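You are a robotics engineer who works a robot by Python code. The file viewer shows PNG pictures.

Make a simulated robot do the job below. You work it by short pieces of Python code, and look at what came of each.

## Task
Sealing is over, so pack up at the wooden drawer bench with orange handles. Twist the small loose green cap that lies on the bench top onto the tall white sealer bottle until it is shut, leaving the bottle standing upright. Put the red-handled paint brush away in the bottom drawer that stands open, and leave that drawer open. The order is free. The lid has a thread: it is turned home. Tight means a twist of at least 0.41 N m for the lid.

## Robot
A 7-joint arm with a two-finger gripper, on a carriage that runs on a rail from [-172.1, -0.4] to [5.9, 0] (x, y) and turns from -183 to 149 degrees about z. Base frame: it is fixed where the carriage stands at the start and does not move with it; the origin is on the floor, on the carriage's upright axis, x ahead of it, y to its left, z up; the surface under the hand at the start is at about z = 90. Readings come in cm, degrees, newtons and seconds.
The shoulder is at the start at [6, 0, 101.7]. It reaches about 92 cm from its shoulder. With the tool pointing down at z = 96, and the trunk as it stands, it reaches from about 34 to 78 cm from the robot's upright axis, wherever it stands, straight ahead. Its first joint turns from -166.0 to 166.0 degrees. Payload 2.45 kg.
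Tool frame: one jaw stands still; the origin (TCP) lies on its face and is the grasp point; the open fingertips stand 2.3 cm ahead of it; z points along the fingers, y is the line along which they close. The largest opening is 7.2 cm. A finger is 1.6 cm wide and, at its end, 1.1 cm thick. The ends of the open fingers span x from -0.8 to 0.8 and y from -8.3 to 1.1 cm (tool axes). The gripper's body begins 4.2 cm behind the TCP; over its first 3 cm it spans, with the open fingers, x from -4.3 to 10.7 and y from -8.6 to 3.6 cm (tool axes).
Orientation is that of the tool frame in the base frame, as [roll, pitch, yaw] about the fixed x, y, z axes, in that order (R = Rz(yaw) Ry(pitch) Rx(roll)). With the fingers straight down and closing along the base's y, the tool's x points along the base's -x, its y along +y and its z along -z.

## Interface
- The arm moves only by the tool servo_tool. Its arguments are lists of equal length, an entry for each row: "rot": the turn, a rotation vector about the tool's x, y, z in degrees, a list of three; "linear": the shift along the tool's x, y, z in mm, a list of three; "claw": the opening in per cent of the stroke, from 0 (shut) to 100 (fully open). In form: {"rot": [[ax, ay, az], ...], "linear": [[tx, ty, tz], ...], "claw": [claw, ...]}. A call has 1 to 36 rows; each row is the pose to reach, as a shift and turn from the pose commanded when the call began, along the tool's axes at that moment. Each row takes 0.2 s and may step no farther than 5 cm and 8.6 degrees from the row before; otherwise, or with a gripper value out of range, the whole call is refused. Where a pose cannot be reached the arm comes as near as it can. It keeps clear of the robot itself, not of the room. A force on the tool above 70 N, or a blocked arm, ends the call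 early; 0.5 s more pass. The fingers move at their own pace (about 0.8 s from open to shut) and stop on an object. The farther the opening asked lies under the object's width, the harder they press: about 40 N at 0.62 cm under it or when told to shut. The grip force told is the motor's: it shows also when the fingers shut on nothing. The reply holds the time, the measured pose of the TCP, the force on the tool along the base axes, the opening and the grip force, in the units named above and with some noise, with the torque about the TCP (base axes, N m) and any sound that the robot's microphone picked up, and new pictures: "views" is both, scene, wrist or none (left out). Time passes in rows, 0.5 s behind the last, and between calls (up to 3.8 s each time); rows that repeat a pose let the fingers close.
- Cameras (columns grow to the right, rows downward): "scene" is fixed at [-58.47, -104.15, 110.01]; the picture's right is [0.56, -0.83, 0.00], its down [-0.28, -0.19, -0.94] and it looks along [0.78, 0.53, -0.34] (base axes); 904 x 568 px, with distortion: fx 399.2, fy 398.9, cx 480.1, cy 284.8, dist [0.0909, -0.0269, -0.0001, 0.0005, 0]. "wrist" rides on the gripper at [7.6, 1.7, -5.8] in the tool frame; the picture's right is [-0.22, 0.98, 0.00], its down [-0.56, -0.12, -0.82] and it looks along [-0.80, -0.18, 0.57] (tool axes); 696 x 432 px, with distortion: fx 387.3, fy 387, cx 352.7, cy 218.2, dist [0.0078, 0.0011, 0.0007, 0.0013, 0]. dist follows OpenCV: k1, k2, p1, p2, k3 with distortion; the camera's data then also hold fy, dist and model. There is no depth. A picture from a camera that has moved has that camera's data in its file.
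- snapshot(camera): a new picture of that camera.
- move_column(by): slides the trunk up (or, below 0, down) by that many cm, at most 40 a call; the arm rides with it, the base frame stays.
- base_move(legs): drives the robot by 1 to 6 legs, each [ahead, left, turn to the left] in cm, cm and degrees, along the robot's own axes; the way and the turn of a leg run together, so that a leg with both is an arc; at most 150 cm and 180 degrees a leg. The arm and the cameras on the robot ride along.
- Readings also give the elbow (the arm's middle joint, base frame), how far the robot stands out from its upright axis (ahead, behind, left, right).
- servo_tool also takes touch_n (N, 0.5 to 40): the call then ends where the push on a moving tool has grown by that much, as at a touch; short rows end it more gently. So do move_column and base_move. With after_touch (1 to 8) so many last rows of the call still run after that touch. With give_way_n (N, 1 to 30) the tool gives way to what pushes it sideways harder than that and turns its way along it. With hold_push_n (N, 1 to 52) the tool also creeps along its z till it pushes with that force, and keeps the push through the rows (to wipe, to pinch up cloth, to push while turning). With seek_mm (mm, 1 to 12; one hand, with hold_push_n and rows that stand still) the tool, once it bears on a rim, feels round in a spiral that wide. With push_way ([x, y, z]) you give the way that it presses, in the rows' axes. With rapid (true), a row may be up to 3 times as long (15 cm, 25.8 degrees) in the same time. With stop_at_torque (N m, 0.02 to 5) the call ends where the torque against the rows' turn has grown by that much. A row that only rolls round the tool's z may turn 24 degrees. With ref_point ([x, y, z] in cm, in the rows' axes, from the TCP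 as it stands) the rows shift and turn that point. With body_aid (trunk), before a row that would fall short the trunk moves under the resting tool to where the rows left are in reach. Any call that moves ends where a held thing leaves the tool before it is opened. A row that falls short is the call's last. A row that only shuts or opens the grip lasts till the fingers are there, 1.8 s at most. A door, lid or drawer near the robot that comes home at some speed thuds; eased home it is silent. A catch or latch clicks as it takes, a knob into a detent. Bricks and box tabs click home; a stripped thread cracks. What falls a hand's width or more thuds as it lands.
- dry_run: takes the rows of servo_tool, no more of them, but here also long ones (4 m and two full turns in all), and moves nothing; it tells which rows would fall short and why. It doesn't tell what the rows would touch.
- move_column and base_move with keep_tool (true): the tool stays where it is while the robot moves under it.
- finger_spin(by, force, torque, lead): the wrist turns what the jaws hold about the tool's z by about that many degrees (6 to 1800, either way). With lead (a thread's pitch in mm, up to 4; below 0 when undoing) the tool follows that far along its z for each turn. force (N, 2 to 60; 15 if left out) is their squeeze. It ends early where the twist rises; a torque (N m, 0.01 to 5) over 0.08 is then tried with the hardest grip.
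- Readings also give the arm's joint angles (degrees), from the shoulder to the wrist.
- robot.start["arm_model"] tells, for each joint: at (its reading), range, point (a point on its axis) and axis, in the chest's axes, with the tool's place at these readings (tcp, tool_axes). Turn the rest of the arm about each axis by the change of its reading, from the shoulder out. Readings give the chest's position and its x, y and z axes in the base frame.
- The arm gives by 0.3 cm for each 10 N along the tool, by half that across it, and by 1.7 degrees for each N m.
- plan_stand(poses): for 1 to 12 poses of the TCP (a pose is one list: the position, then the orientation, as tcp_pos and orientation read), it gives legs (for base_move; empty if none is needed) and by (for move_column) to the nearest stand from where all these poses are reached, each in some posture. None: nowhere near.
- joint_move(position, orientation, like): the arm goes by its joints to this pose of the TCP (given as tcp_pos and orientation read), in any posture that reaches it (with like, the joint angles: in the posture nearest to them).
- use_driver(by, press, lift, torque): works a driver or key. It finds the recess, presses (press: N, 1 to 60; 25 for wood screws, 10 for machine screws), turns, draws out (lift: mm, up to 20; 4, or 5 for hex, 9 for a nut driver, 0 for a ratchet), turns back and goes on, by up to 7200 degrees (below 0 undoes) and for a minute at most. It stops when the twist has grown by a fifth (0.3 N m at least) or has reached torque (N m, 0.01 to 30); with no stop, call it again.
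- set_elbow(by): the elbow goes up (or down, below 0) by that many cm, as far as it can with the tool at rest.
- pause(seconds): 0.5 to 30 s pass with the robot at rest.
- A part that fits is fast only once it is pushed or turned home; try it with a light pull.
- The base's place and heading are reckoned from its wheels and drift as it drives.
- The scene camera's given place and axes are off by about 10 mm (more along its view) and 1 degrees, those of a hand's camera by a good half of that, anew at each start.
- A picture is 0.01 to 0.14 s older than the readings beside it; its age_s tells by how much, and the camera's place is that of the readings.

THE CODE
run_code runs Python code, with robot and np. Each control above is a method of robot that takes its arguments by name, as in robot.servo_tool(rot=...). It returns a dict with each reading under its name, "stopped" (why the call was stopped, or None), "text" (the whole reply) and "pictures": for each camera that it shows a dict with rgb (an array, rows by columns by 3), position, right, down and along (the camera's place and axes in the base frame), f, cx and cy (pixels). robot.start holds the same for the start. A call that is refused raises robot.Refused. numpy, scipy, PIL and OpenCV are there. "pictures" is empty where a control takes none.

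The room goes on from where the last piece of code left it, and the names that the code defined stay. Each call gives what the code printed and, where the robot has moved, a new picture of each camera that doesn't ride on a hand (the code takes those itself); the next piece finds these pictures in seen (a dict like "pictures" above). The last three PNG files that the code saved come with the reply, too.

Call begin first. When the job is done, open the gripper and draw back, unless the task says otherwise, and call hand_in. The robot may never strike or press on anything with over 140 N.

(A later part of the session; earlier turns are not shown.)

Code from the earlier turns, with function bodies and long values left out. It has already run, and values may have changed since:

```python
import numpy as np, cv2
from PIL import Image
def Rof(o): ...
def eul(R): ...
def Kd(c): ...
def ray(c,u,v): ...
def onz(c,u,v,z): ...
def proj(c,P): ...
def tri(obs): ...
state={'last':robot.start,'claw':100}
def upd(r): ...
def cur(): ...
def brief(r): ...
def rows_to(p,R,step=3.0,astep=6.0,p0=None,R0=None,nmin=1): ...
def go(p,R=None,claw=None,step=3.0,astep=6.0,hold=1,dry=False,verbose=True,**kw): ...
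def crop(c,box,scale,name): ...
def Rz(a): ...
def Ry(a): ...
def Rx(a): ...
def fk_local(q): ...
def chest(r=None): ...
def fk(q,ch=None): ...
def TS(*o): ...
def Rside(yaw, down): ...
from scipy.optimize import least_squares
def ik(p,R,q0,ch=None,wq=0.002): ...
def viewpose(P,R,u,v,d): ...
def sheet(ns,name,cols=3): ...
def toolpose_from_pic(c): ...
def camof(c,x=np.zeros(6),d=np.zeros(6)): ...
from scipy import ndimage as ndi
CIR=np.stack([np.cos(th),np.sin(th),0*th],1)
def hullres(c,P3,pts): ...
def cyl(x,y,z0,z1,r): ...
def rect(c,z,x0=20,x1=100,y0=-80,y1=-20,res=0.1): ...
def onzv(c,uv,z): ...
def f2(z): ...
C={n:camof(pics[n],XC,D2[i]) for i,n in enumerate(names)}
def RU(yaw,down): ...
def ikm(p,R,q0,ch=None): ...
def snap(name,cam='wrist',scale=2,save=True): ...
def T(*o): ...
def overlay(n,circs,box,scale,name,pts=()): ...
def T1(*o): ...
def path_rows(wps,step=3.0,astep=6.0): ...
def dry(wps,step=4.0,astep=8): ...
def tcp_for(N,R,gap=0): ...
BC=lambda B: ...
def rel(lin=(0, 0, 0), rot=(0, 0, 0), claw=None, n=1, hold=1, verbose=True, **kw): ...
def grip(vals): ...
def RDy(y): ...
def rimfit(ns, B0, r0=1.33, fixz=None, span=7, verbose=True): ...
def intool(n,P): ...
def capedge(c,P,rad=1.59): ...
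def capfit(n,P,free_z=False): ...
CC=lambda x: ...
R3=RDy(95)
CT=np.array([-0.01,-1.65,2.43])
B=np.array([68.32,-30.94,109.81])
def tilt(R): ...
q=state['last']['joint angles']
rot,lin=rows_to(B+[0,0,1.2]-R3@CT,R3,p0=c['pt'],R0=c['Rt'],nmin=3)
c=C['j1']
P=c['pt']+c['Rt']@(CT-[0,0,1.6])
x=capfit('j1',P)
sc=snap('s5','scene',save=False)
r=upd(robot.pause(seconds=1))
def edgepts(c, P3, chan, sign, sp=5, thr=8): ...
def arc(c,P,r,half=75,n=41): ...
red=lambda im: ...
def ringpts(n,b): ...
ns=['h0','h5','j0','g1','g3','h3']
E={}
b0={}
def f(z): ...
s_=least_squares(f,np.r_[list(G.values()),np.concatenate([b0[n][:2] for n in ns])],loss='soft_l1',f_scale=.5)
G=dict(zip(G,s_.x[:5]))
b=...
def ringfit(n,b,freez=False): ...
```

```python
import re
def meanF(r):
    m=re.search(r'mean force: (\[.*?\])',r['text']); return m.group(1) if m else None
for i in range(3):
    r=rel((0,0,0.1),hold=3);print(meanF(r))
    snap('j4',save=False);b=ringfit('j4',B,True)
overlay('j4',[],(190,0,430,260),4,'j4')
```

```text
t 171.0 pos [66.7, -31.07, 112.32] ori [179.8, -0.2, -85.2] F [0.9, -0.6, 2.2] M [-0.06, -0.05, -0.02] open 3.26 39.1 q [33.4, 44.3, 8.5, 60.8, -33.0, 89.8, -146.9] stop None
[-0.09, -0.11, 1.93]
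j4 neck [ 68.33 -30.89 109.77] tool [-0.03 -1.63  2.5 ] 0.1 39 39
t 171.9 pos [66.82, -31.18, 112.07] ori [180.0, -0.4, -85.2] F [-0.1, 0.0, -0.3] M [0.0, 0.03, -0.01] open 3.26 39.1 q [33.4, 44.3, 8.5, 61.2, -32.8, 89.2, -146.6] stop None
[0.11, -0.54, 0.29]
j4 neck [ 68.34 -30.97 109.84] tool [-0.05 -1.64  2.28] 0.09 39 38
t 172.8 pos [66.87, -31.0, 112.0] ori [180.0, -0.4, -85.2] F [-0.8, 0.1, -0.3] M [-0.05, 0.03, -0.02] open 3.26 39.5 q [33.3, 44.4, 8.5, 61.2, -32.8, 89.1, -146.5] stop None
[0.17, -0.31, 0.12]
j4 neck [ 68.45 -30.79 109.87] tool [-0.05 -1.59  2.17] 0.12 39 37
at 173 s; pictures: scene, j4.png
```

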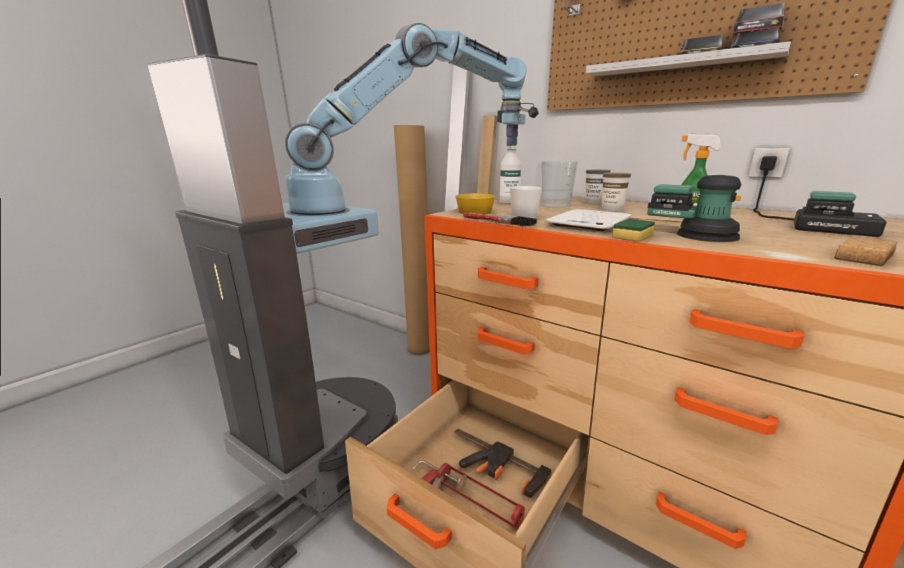

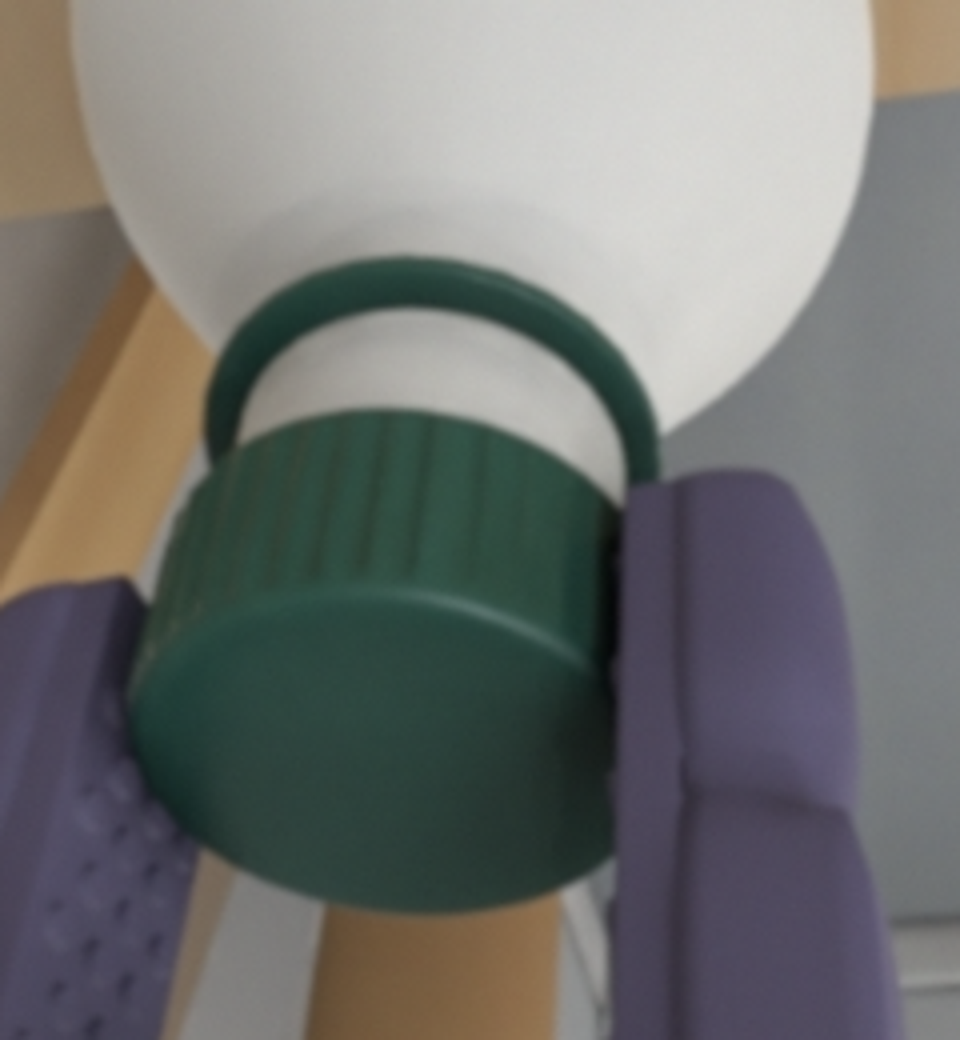

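```python
r=rel((0,0,1.4),n=20,touch_n=5)
r=upd(robot.pause(seconds=1));brief(r);print(meanF(r))
snap('j5',save=False)
try: b=ringfit('j5',B,True)
except Exception as e: print(e)
overlay('j5',[],(190,0,430,260),4,'j5')
```

```text
t 176.3 pos [66.66, -31.13, 111.46] ori [180.0, -0.4, -85.2] F [-0.1, -0.1, 0.4] M [0.02, -0.03, -0.02] open 3.26 38.6 q [33.5, 44.4, 8.6, 62.3, -32.3, 87.7, -145.9] stop stopped in row 15: the force on the tool changed by as much as was asked; the commanded pose now lies on the row's line, as far along as the tool got
t 177.3 pos [66.67, -31.13, 111.46] ori [180.0, -0.4, -85.2] F [-0.3, -0.3, 0.3] M [0.03, 0.0, -0.03] open 3.26 39.1 q [33.5, 44.4, 8.6, 62.3, -32.3, 87.7, -145.9] stop None
[0.01, -0.48, 0.15]
j5 neck [ 68.27 -30.85 109.86] tool [-0.1  -1.61  1.52] 0.1 35 33
at 177 s; pictures: scene, j5.png
```

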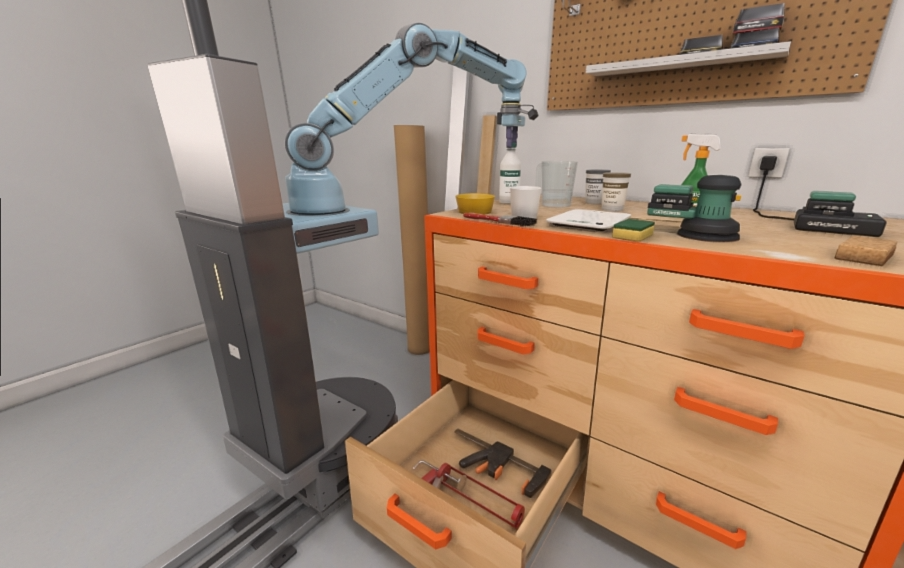

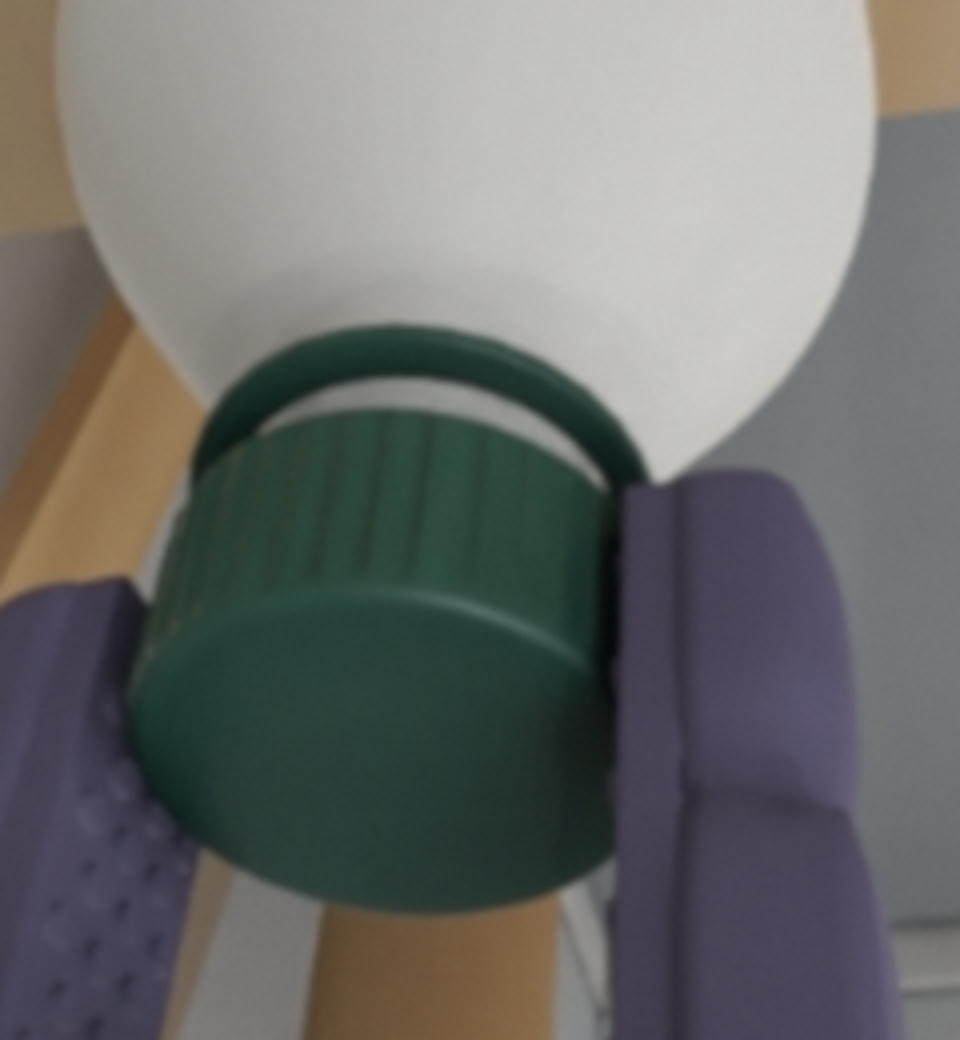

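```python
REF=[-0.05,-1.62,1.5]
log=[]
def twist(a,push,step=5,tq=0.25,pre=3,post=2,**kw):
    n=int(np.ceil(abs(a)/step));rot=[[0,0,0]]*pre+[[0,0,a*(i+1)/n] for i in range(n)];rot+=[rot[-1]]*post
    args=dict(rot=rot,linear=[[0,0,0]]*len(rot),claw=[0]*len(rot),ref_point=REF,**kw)
    if push: args['hold_push_n']=push
    if tq: args['stop_at_torque']=tq
    r=upd(robot.servo_tool(**args));brief(r)
    p,R=cur();print('   axis',p+R@REF,'tilt',tilt(R),'meanF',meanF(r),[l for l in r['text'].split('\n') if any(k in l for k in('sound','heard','click','note','push'))])
    return r
r=twist(60,8)
snap('k0',save=False)
r=twist(60,8)
snap('k1',save=False)
Image.fromarray(np.hstack([overlay(n,[],(190,0,430,260),3,None) for n in ('k0','k1')])).save('k.png')
print(r['text'])
```

```text
t 180.8 pos [67.23, -29.52, 111.19] ori [-180.0, -0.3, -145.0] F [-2.3, 0.4, 7.5] M [0.03, 0.12, 0.04] open 3.26 39.1 q [25.9, 44.1, -4.1, 62.7, -22.7, 87.3, -90.1] stop None
   axis [ 68.19 -30.82 109.69] tilt [-0.25 -0.17] meanF [-1.85, -0.4, 7.52] []
t 184.6 pos [68.88, -29.41, 111.18] ori [-179.9, -0.1, 154.9] F [-0.7, 0.3, 7.0] M [0.08, 0.13, -0.04] open 3.26 39.0 q [19.1, 47.5, -17.8, 57.9, -13.8, 91.2, -36.5] stop None
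   axis [ 68.23 -30.9  109.68] tilt [-0.13 -0.05] meanF [-2.07, 0.91, 7.44] []
time: 184.6
tcp_pos: [68.88, -29.41, 111.18]
orientation: [-179.9, -0.1, 154.9]
ft_force: [-0.7, 0.3, 7.0]
mean force: [-2.07, 0.91, 7.44]
moment: [0.08, 0.13, -0.04]
opening: 3.26
grip_force: 39.0
joint angles: [19.1, 47.5, -17.8, 57.9, -13.8, 91.2, -36.5]
elbow: [41.93, -11.85, 133.23]
joints allow a turn about the tool's z of: [280.0, -150.0]
trunk travel left (down, up): [-57.0, 2.0]
robot x, y, heading: [5.54, 0.07, 0.1]
stands out: [69.6, 198.8, 21.8, 37.3]
chest position: [5.6, -0.03, 108.62]
chest axes: [[1.0, 0.0, 0.0005], [0.0, 1.0, -0.0003], [-0.0005, 0.0003, 1.0]]
at 185 s; pictures: scene, k.png
```

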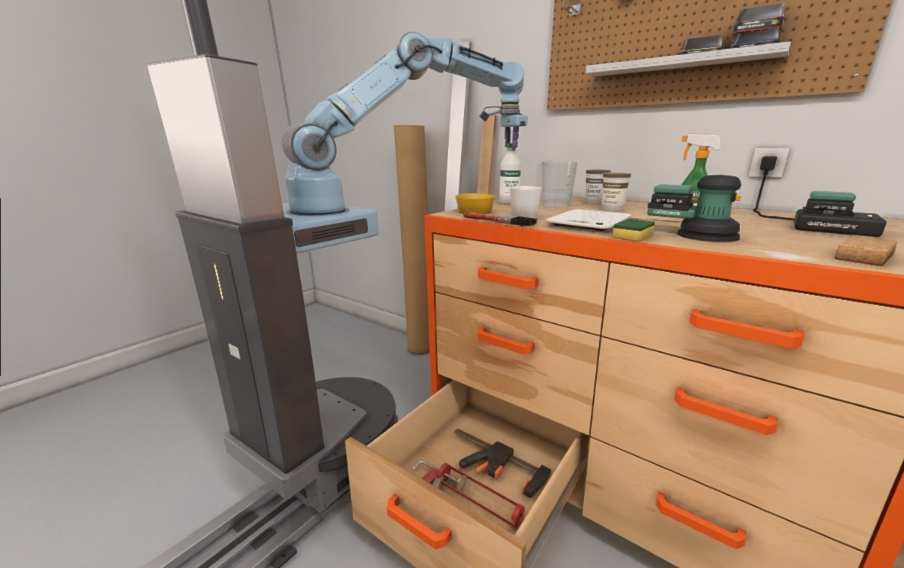

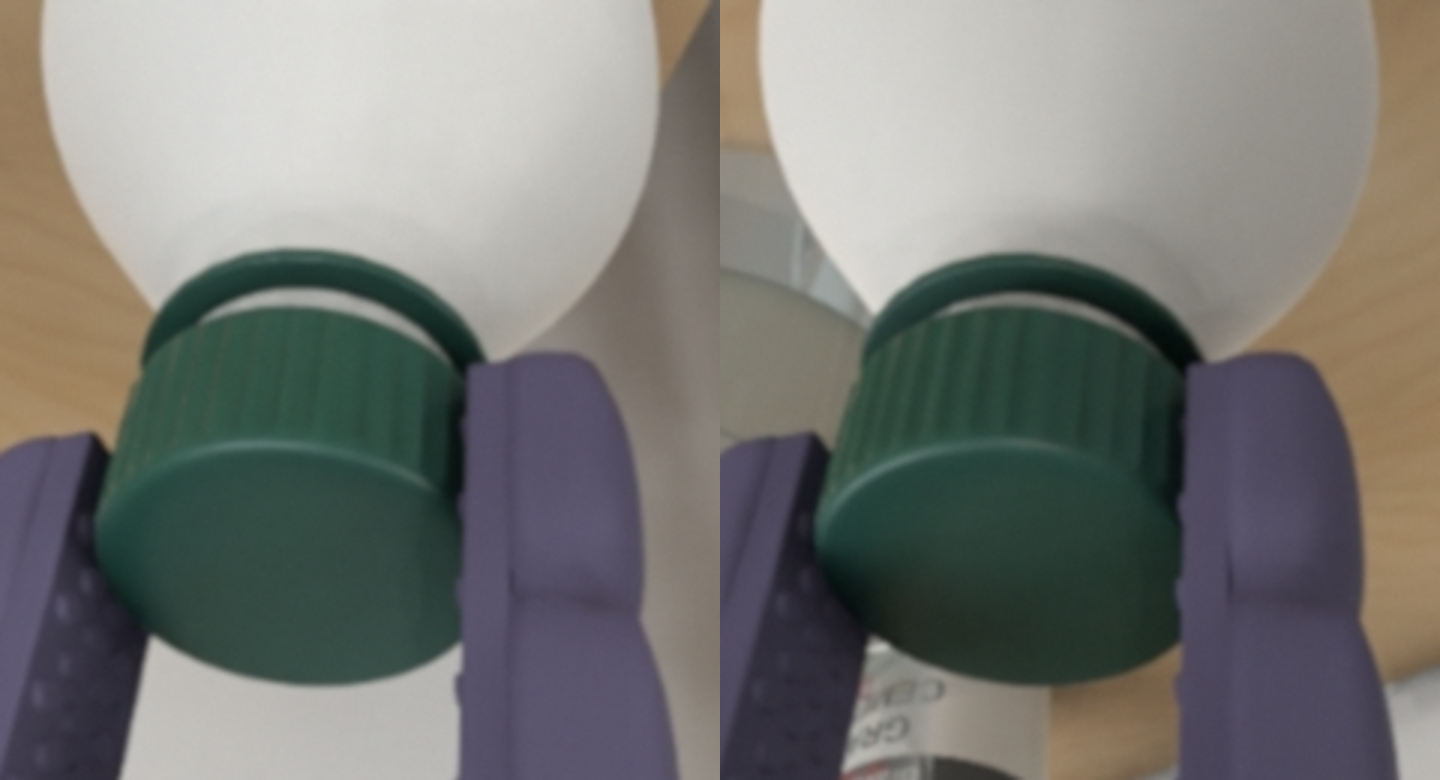

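```python
def nudge(dw,push=None,hold=4):
    p,R=cur();kw={'hold_push_n':push} if push else {}
    r=rel(R.T@np.array(dw,float),hold=hold,**kw);print('   meanF',meanF(r));return r
def label(name):
    sc=snap(name,'scene',save=False);return np.array(Image.fromarray(sc['rgb'][125:205,485:535]).resize((400,640),Image.BICUBIC))
L0=label('l0')
nudge([-0.04,0.01,0],8)
r=twist(80,10)
snap('k2',save=False);L1=label('l1')
if not r['stopped']:
    r=twist(80,10)
snap('k3',save=False);L2=label('l2')
Image.fromarray(np.hstack([overlay(n,[],(190,0,430,260),3,None) for n in ('k2','k3')])).save('k.png')
Image.fromarray(np.hstack([L0,L1,L2])).save('l.png')
```

```text
t 185.7 pos [68.86, -29.42, 111.17] ori [-179.9, 0.0, 154.9] F [-1.5, 1.5, 7.0] M [0.12, 0.13, -0.01] open 3.26 39.2 q [19.1, 47.4, -17.8, 58.0, -13.7, 91.1, -36.5] stop None
   meanF [-1.28, 1.07, 7.9]
t 190.2 pos [69.88, -31.2, 111.15] ori [-179.9, 0.1, 75.2] F [-0.3, 0.4, 11.8] M [0.15, 0.1, 0.02] open 3.26 38.9 q [14.4, 53.7, -36.2, 50.9, -1.9, 99.2, 32.4] stop None
   axis [ 68.3  -30.84 109.65] tilt [-0.12 -0.07] meanF [0.28, 1.17, 9.66] []
t 194.6 pos [68.27, -32.51, 111.08] ori [-180.0, 0.0, -4.6] F [-0.5, 0.0, 9.4] M [0.17, 0.07, 0.07] open 3.26 38.8 q [9.1, 57.3, -55.8, 54.5, 11.6, 104.0, 100.5] stop None
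   axis [ 68.35 -30.89 109.58] tilt [0. 0.] meanF [0.0, 0.82, 10.43] []
at 195 s; pictures: scene, k.png, l.png
```

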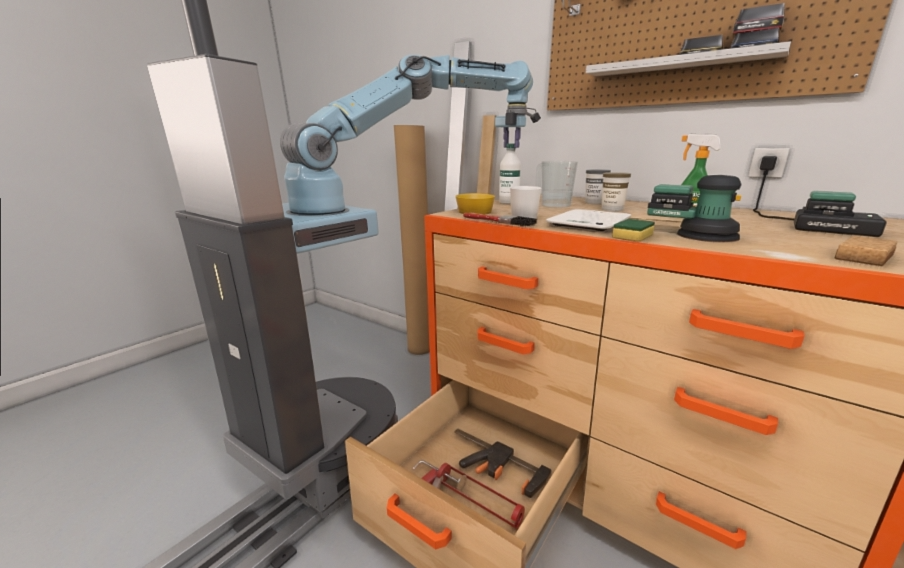

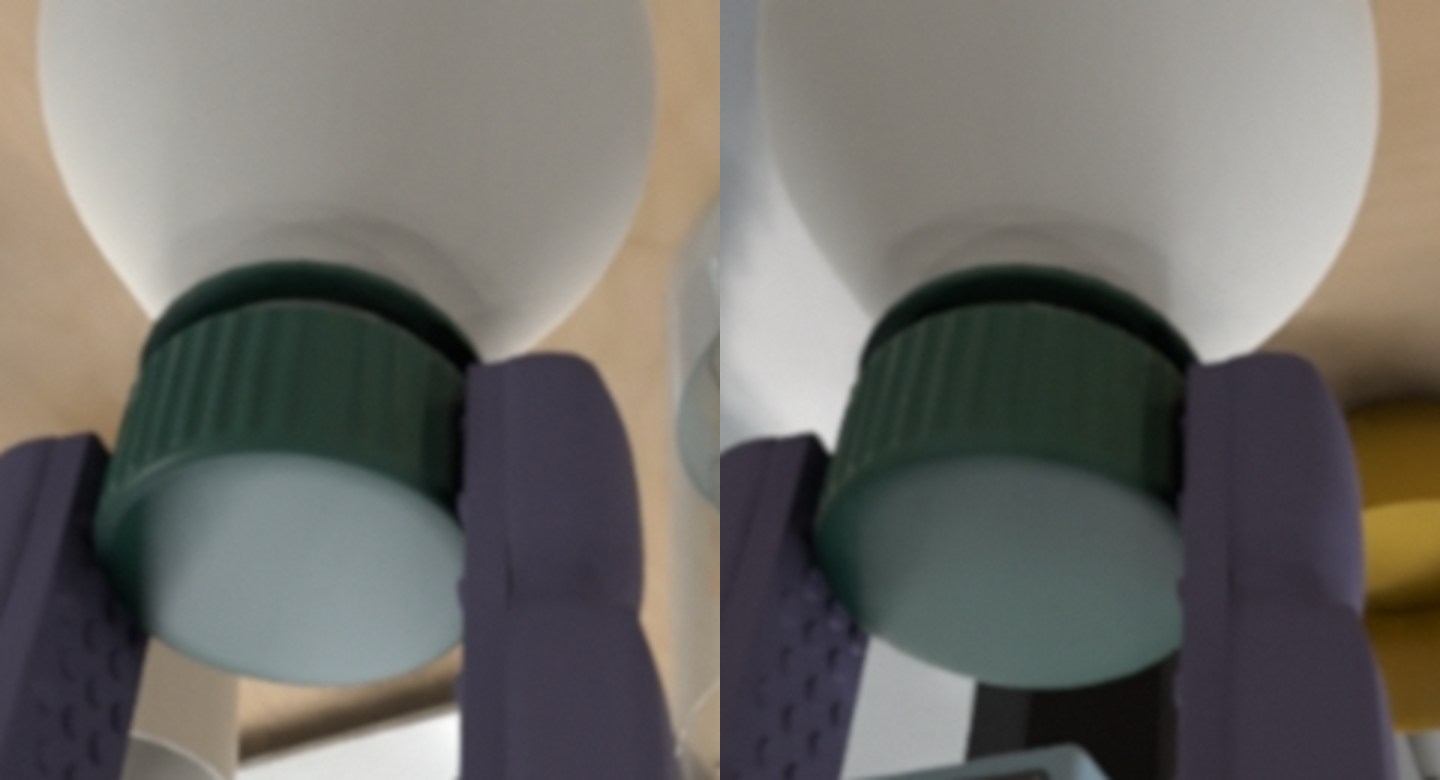

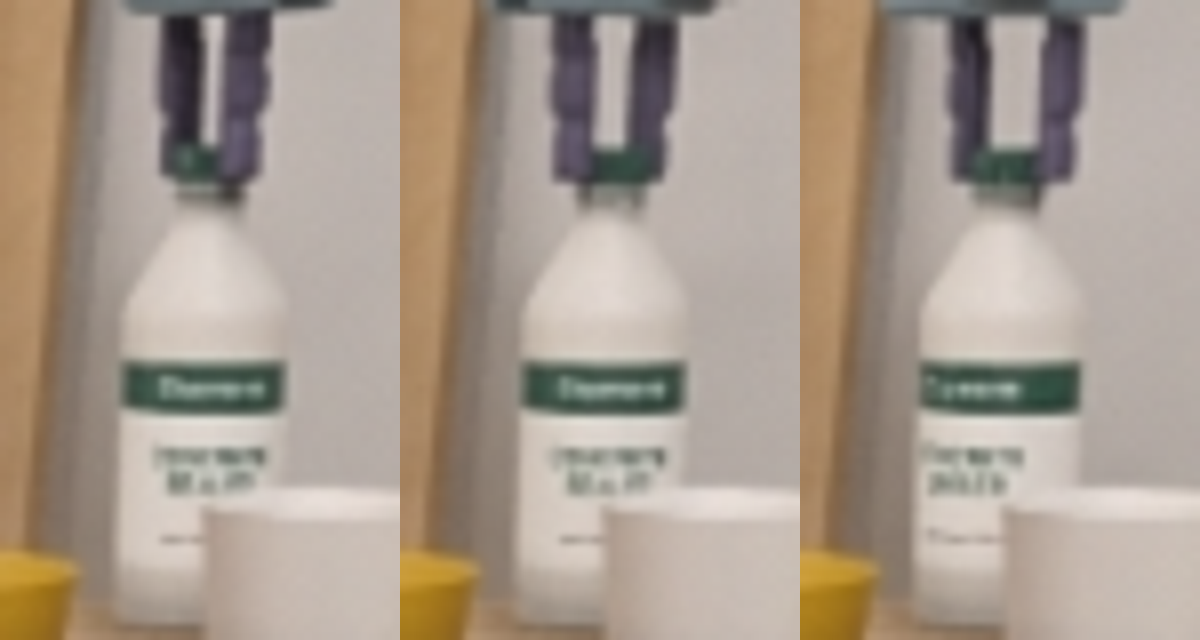

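```python
def wrench(n=3,sec=0.5,verbose=True):
    Fs=[];Ms=[]
    for i in range(n):
        r=upd(robot.pause(seconds=sec));Fs.append(eval(meanF(r)) if meanF(r) else r['ft_force']);Ms.append(r['moment'])
    F=np.mean(Fs,0);M=np.mean(Ms,0);p,R=cur()
    A=p+R@REF;O=np.r_[A[:2],90.0]
    MO=M+np.cross((p-O)/100,F);Nn=F[2]+3.4
    cop=np.array([-MO[1],MO[0]])/Nn*100
    if verbose: print('   F',F,'M',M,'twist %.3f'%MO[2],'cop',cop,'axis',A,'tilt',tilt(R))
    return F,MO,cop
def press(push,n=10):
    r=upd(robot.servo_tool(rot=[[0,0,0]]*n,linear=[[0,0,0]]*n,claw=[0]*n,hold_push_n=push));brief(r);return r
wrench()
press(22);wrench()
snap('k4',save=False)
Image.fromarray(np.hstack([overlay(n,[],(190,0,430,260),3,None) for n in ('k3','k4')])).save('k.png')
print(state['last']['text'])
```

```text
F [-0.21  0.74 10.61] M [0.17 0.04 0.06] twist 0.056 cop [-0.03 -1.14] axis [ 68.36 -30.89 109.58] tilt [0. 0.]
t 198.3 pos [68.22, -32.52, 111.08] ori [-179.9, -0.2, -4.9] F [1.8, 0.3, 22.6] M [0.28, 0.1, -0.06] open 3.26 39.2 q [9.1, 57.2, -55.8, 54.7, 11.9, 103.7, 100.7] stop None
   F [ 2.02  0.16 22.61] M [ 0.31  0.08 -0.04] twist -0.011 cop [-2.02 -0.34] axis [ 68.31 -30.89 109.59] tilt [0.22 0.18]
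time: 199.9
tcp_pos: [68.22, -32.51, 111.08]
orientation: [-179.8, -0.2, -4.9]
ft_force: [2.0, 0.6, 23.2]
mean force: [2.22, 0.0, 22.35]
moment: [0.32, 0.08, -0.04]
opening: 3.26
grip_force: 39.2
joint angles: [9.1, 57.2, -55.8, 54.7, 11.9, 103.8, 100.7]
elbow: [46.08, -8.92, 128.81]
trunk travel left (down, up): [-57.0, 2.0]
robot x, y, heading: [5.54, 0.07, 0.1]
stands out: [73.1, 198.8, 21.8, 37.9]
chest position: [5.56, 0.01, 108.62]
chest axes: [[1.0, 0.0, 0.001], [0.0, 1.0, -0.0006], [-0.001, 0.0006, 1.0]]
at 200 s; pictures: scene, k.png
```

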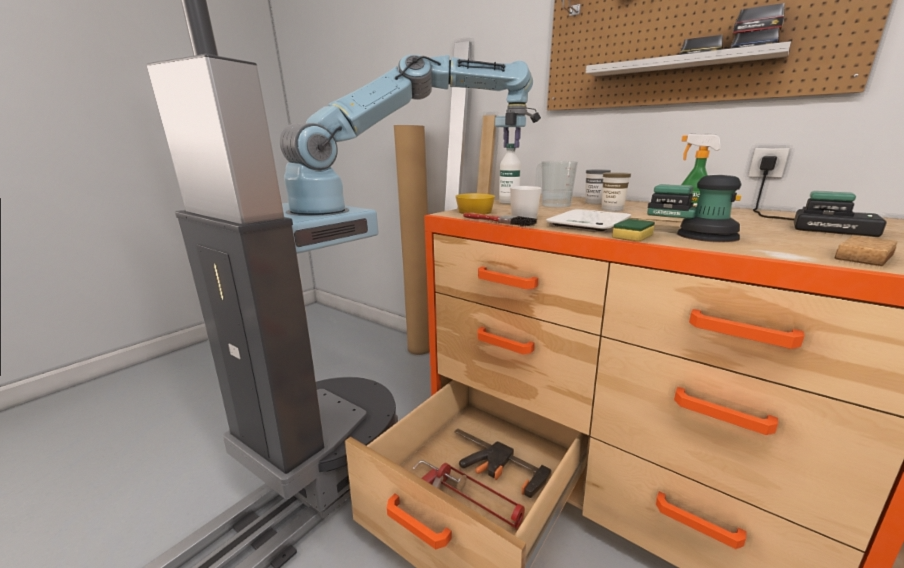

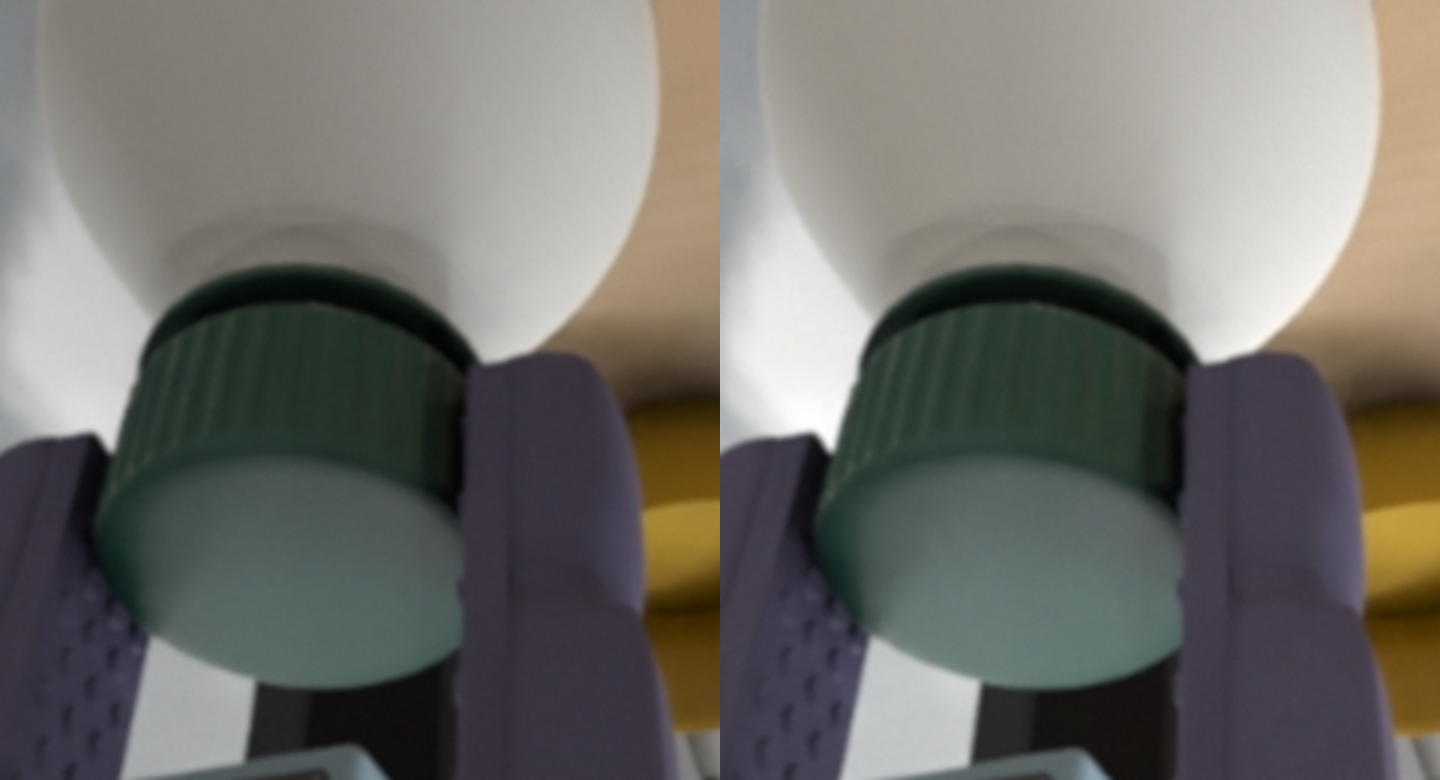

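```python
def centre(push,its=2):
    for i in range(its):
        F,MO,cop=wrench(2)
        if np.linalg.norm(cop)<0.7: return
        d=-cop*(F[2]+3.4)/21*0.02
        d=np.clip(d,-0.12,0.12)
        nudge([d[0],d[1],0],push)
    wrench(2)
centre(22)
press(33);centre(33)
press(42);centre(42)
snap('k5',save=False)
Image.fromarray(np.hstack([overlay(n,[],(190,0,430,260),3,None) for n in ('k4','k5')])).save('k.png')
```

```text
F [ 1.74  0.29 22.59] M [ 0.32  0.06 -0.01] twist 0.023 cop [-1.7 -0.4] axis [ 68.31 -30.89 109.59] tilt [0.22 0.18]
t 202.0 pos [68.22, -32.51, 111.07] ori [-179.8, -0.2, -4.9] F [0.6, 0.5, 22.3] M [0.33, 0.04, -0.05] open 3.26 38.9 q [9.1, 57.2, -55.8, 54.7, 11.9, 103.7, 100.7] stop None
   meanF [0.93, 0.3, 22.02]
   F [ 1.13  0.44 22.31] M [ 0.3   0.05 -0.07] twist -0.047 cop [-1.2  -0.58] axis [ 68.31 -30.89 109.58] tilt [0.22 0.18]
t 204.3 pos [68.25, -32.5, 111.07] ori [-179.9, -0.1, -4.9] F [0.1, 0.1, 19.5] M [0.27, 0.1, 0.02] open 3.26 38.8 q [9.1, 57.3, -55.8, 54.6, 11.8, 103.8, 100.7] stop None
   meanF [-0.05, -0.56, 22.09]
   F [-0.32 -0.39 20.02] M [ 0.29  0.05 -0.03] twist -0.035 cop [-0.   0.2] axis [ 68.34 -30.88 109.57] tilt [0.11 0.09]
t 207.6 pos [68.09, -32.45, 111.13] ori [-180.0, -0.6, -5.5] F [1.4, -1.6, 34.2] M [0.32, 0.0, -0.22] open 3.26 39.4 q [8.9, 57.2, -55.9, 55.1, 12.3, 103.2, 101.3] stop None
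   F [ 1.66 -1.04 33.91] M [ 0.37  0.01 -0.17] twist -0.147 cop [-1.08  0.11] axis [ 68.21 -30.83 109.62] tilt [0.61 0.04]
t 209.8 pos [68.12, -32.47, 111.12] ori [-179.8, -0.4, -5.3] F [0.1, 0.1, 31.2] M [0.4, 0.03, -0.14] open 3.26 39.0 q [9.1, 57.3, -55.8, 54.8, 12.2, 103.5, 101.1] stop None
   meanF [0.63, 0.17, 32.71]
   F [ 0.17  0.66 31.79] M [ 0.39  0.04 -0.1 ] twist -0.098 cop [-0.3  -0.76] axis [ 68.23 -30.85 109.63] tilt [0.42 0.16]
t 212.0 pos [68.1, -32.45, 111.12] ori [-179.9, -0.5, -5.3] F [1.9, -1.7, 34.6] M [0.37, 0.01, -0.05] open 3.26 39.5 q [9.0, 57.1, -55.8, 55.1, 12.3, 103.2, 101.1] stop None
   meanF [0.71, -1.36, 32.84]
   F [ 1.49 -1.58 33.95] M [ 0.41  0.03 -0.07] twist -0.044 cop [-1.03  0.52] axis [ 68.22 -30.82 109.62] tilt [0.61 0.04]
t 215.2 pos [68.08, -32.44, 111.12] ori [-179.9, -0.5, -5.4] F [1.0, -2.2, 41.3] M [0.46, 0.06, -0.15] open 3.26 39.8 q [9.0, 57.2, -55.8, 55.0, 12.3, 103.3, 101.3] stop None
   F [ 0.97 -2.19 41.74] M [ 0.48  0.08 -0.22] twist -0.207 cop [-0.73  0.6 ] axis [ 68.2  -30.82 109.62] tilt [0.52 0.15]
t 217.4 pos [68.09, -32.45, 111.11] ori [-179.6, -0.4, -5.5] F [-1.2, -1.0, 41.5] M [0.55, 0.11, -0.2] open 3.26 38.6 q [9.2, 57.3, -55.7, 54.7, 12.2, 103.6, 101.3] stop None
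   meanF [-0.45, -0.4, 42.3]
   F [-1.14 -0.41 41.81] M [ 0.63  0.12 -0.16] twist -0.178 cop [0.15 0.08] axis [ 68.2  -30.82 109.62] tilt [0.44 0.36]
at 218 s; pictures: scene, k.png
```

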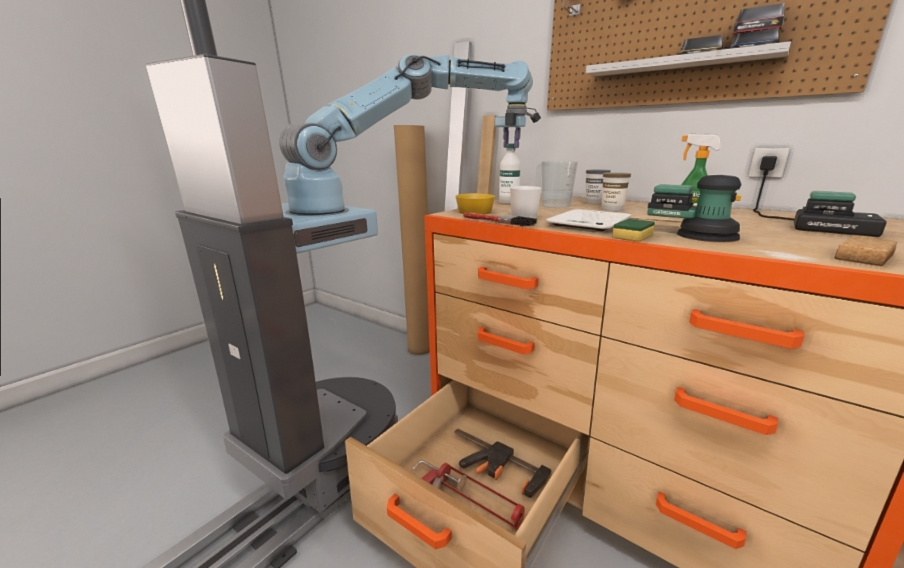

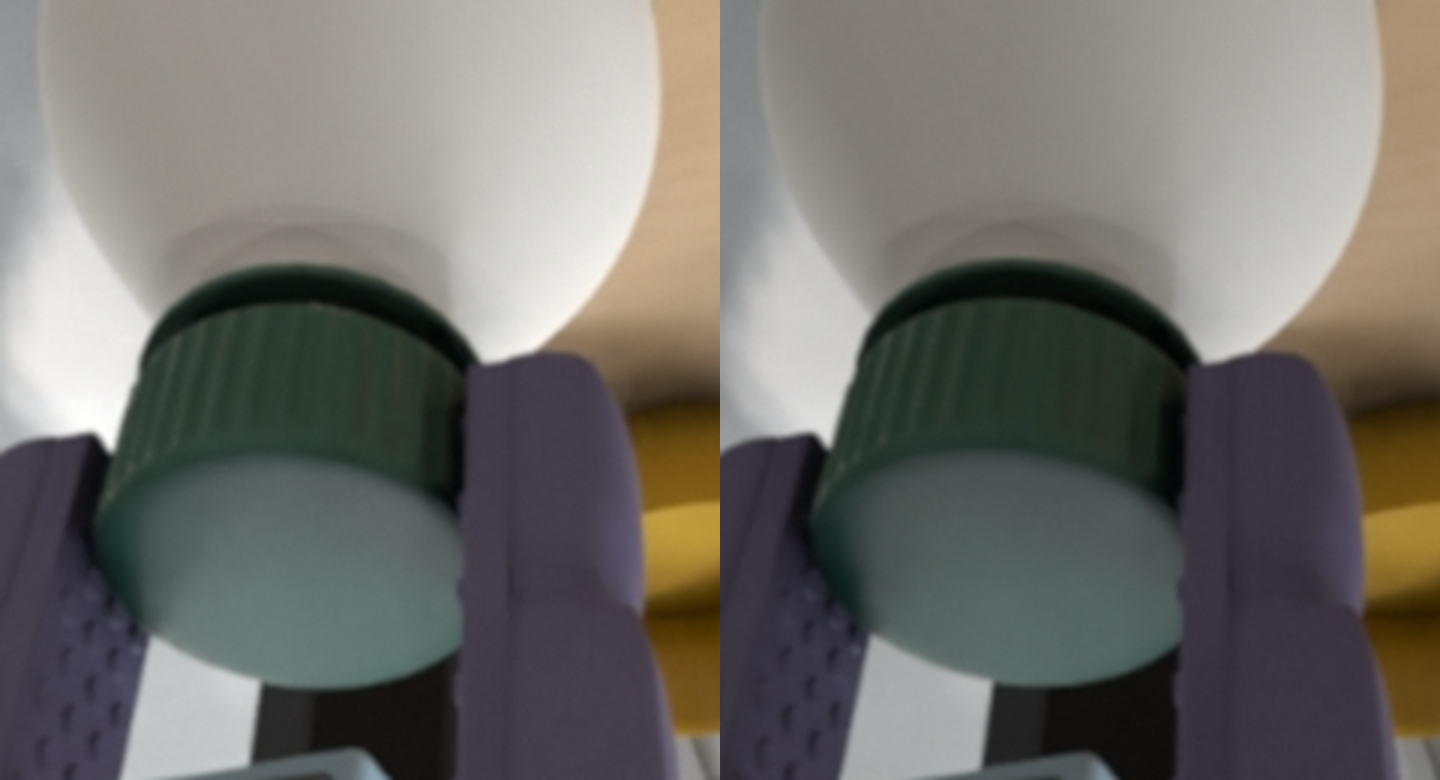

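```python
Ls=[label('l3')]
for i in range(4):
    r=twist(6,42,step=1.5,tq=None,pre=0,post=1)
    F,MO,cop=wrench(2)
    Ls.append(label('l4'))
    if MO[2]>0.5 or r['stopped'] or np.linalg.norm(cop)>2.2: break
snap('k6',save=False)
Image.fromarray(np.hstack([overlay(n,[],(190,0,430,260),3,None) for n in ('k5','k6')])).save('k.png')
Image.fromarray(np.hstack([l[:,80:330] for l in Ls])).save('l.png')
```

```text
t 219.6 pos [68.0, -32.52, 111.02] ori [-179.5, -0.8, -10.6] F [-0.9, 0.4, 41.7] M [0.75, 0.08, 0.28] open 3.26 38.9 q [8.6, 57.4, -57.1, 55.7, 13.5, 103.5, 105.6] stop None
   axis [ 68.27 -30.91 109.53] tilt [0.88 0.34] meanF None []
   F [-0.74 -0.03 41.19] M [0.74 0.02 0.18] twist 0.168 cop [0.04 0.2 ] axis [ 68.28 -30.9  109.53] tilt [0.86 0.24]
t 221.8 pos [67.75, -32.4, 111.05] ori [-179.4, -1.0, -16.6] F [0.3, -0.2, 42.3] M [0.68, -0.09, 0.46] open 3.26 39.0 q [7.8, 57.5, -58.7, 56.8, 15.0, 103.3, 110.5] stop None
   axis [ 68.19 -30.83 109.57] tilt [1.13 0.29] meanF None []
   F [-0.58  0.35 41.14] M [ 0.66 -0.11  0.27] twist 0.259 cop [ 0.1  -0.15] axis [ 68.2  -30.83 109.57] tilt [1.32 0.23]
t 224.1 pos [67.66, -32.31, 111.07] ori [-179.4, -1.1, -22.5] F [-0.5, 0.8, 43.6] M [0.65, -0.36, 0.38] open 3.26 39.2 q [7.1, 57.8, -60.3, 57.6, 16.2, 103.4, 115.6] stop None
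   axis [ 68.27 -30.79 109.59] tilt [1.25 0.13] meanF None []
   F [-1.44  0.73 42.73] M [ 0.69 -0.37  0.33] twist 0.299 cop [ 0.9  -0.24] axis [ 68.27 -30.79 109.59] tilt [1.25 0.13]
t 226.3 pos [67.59, -32.14, 110.98] ori [-179.1, -1.1, -28.3] F [0.5, 0.1, 43.0] M [0.55, -0.39, 0.39] open 3.26 39.3 q [6.6, 58.2, -61.8, 58.1, 17.3, 103.9, 120.4] stop None
   axis [ 68.35 -30.68 109.5 ] tilt [1.4  0.27] meanF None []
   F [-0.6   1.95 42.39] M [ 0.57 -0.41  0.31] twist 0.286 cop [ 0.46 -0.99] axis [ 68.36 -30.68 109.51] tilt [1.58 0.4 ]
at 227 s; pictures: scene, k.png, l.png
```

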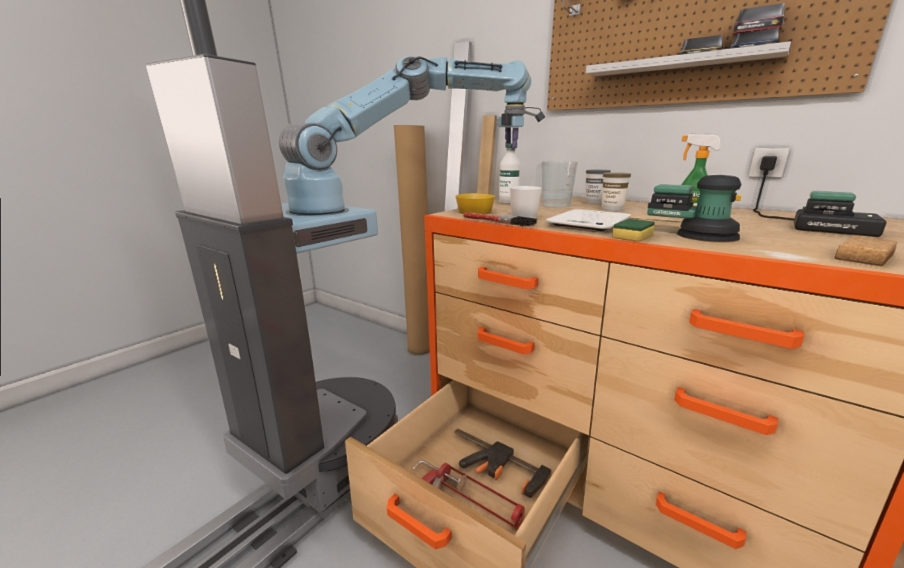

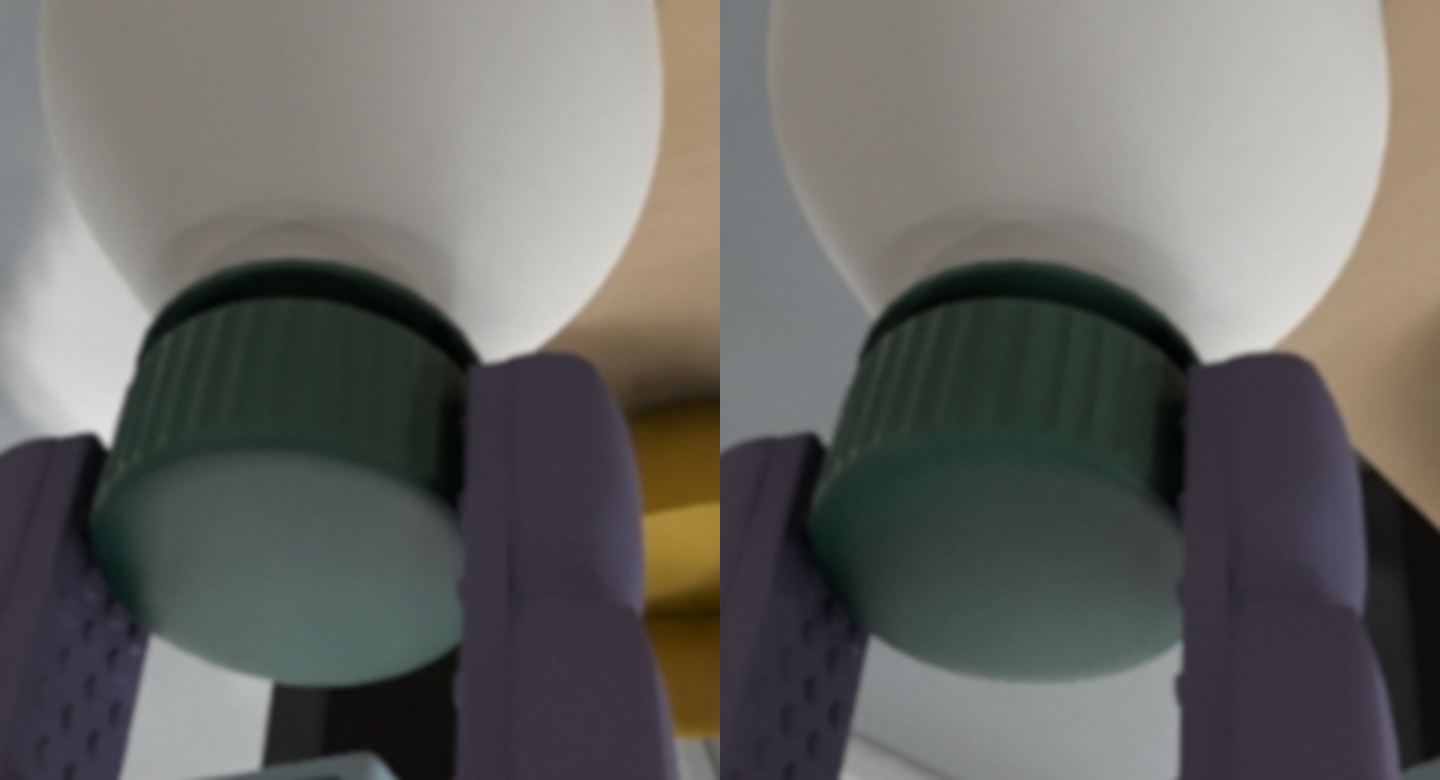

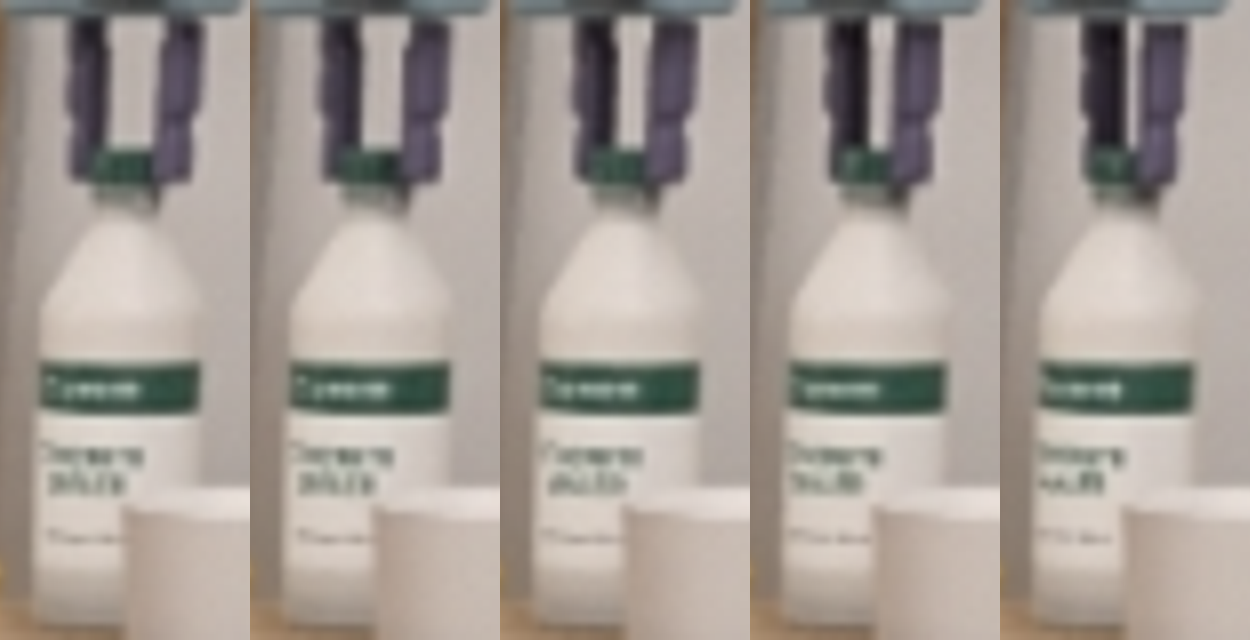

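```python
press(20,8);wrench(1)
press(2,12);wrench(1)
grip([35,42,46,50,55,62,70])
rel((0,0.6,0),n=3)
rel((0,0,-3.5),n=4)
ms=[]
for i,yaw in enumerate((-175,-85,5,95)):
    R=RDy(yaw)
    r=go(np.array([68.3,-30.85,109.8])-R@np.array([-5.0,-3.0,3.8]),R,claw=100,hold=2,astep=7);snap('m%d'%i,save=False);ms.append('m%d'%i)
Image.fromarray(np.vstack([np.hstack([overlay(n,[],(200,130,380,290),4,None) for n in ns]) for ns in (ms[:2],ms[2:])])).save('m.png')
sc=snap('s6','scene',save=False);crop(sc,(490,130,530,170),20,'s6')
```

```text
t 229.2 pos [67.69, -32.2, 111.13] ori [-179.4, -0.9, -28.7] F [-0.8, 2.7, 21.8] M [0.31, -0.46, 0.07] open 3.26 38.7 q [6.4, 58.2, -62.0, 58.1, 17.0, 104.1, 121.0] stop None
   F [-0.39  1.59 20.34] M [ 0.3  -0.41  0.08] twist 0.062 cop [ 1.42 -1.39] axis [ 68.46 -30.76 109.65] tilt [1.08 0.09]
t 232.3 pos [67.72, -32.13, 111.13] ori [-179.7, -0.3, -28.9] F [1.0, 1.2, 1.5] M [0.23, -0.37, 0.0] open 3.26 39.4 q [6.6, 58.2, -61.9, 57.4, 16.1, 105.0, 121.1] stop None
   F [1.07 1.4  1.99] M [ 0.28 -0.39  0.03] twist 0.035 cop [ 2.76 -0.83] axis [ 68.47 -30.68 109.64] tilt [0.46 0.21]
t 234.7 pos [67.88, -32.26, 110.97] ori [179.4, -0.2, -29.0] F [-0.1, 0.5, 0.2] M [0.01, 0.02, -0.01] open 5.08 0.9 q [6.4, 58.5, -62.2, 57.2, 15.7, 104.9, 121.4] stop None
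t 235.5 pos [67.46, -32.78, 111.11] ori [179.4, -0.2, -29.0] F [-0.1, -0.1, 0.6] M [-0.03, 0.05, 0.06] open 5.08 0.0 q [6.9, 58.5, -62.1, 57.2, 15.6, 104.8, 121.0] stop None
t 236.8 pos [67.5, -32.66, 114.43] ori [179.4, -0.2, -28.9] F [0.1, 0.1, -0.4] M [-0.03, 0.01, -0.01] open 5.08 0.1 q [8.4, 56.7, -61.8, 52.6, 11.3, 110.6, 120.2] stop None
t 238.4 pos [72.84, -33.41, 113.64] ori [-179.8, 0.1, 1.6] F [0.4, 0.5, -0.9] M [0.0, -0.03, 0.01] open 7.2 0.0 q [23.5, 68.4, -56.6, 13.3, 5.4, 131.2, 95.7] stop None
t 241.6 pos [70.77, -25.56, 113.64] ori [179.8, -0.2, 94.8] F [0.6, -0.3, -0.9] M [0.0, -0.01, 0.0] open 7.2 0.0 q [10.8, 48.5, -30.0, 54.9, -7.2, 97.6, 20.1] stop None
t 244.8 pos [63.09, -28.41, 113.59] ori [179.9, -0.1, -174.9] F [0.1, -1.1, -0.8] M [0.01, 0.02, -0.02] open 7.2 0.0 q [24.4, 36.3, -7.7, 73.9, -19.2, 83.4, -61.3] stop None
t 247.9 pos [65.79, -36.0, 113.7] ori [180.0, -0.5, -85.0] F [0.9, -0.4, 0.9] M [-0.03, 0.01, -0.02] open 7.2 0.1 q [38.1, 47.4, 10.9, 52.7, -37.6, 96.3, -153.5] stop None
at 248 s; pictures: scene, m.png, s6.png
```

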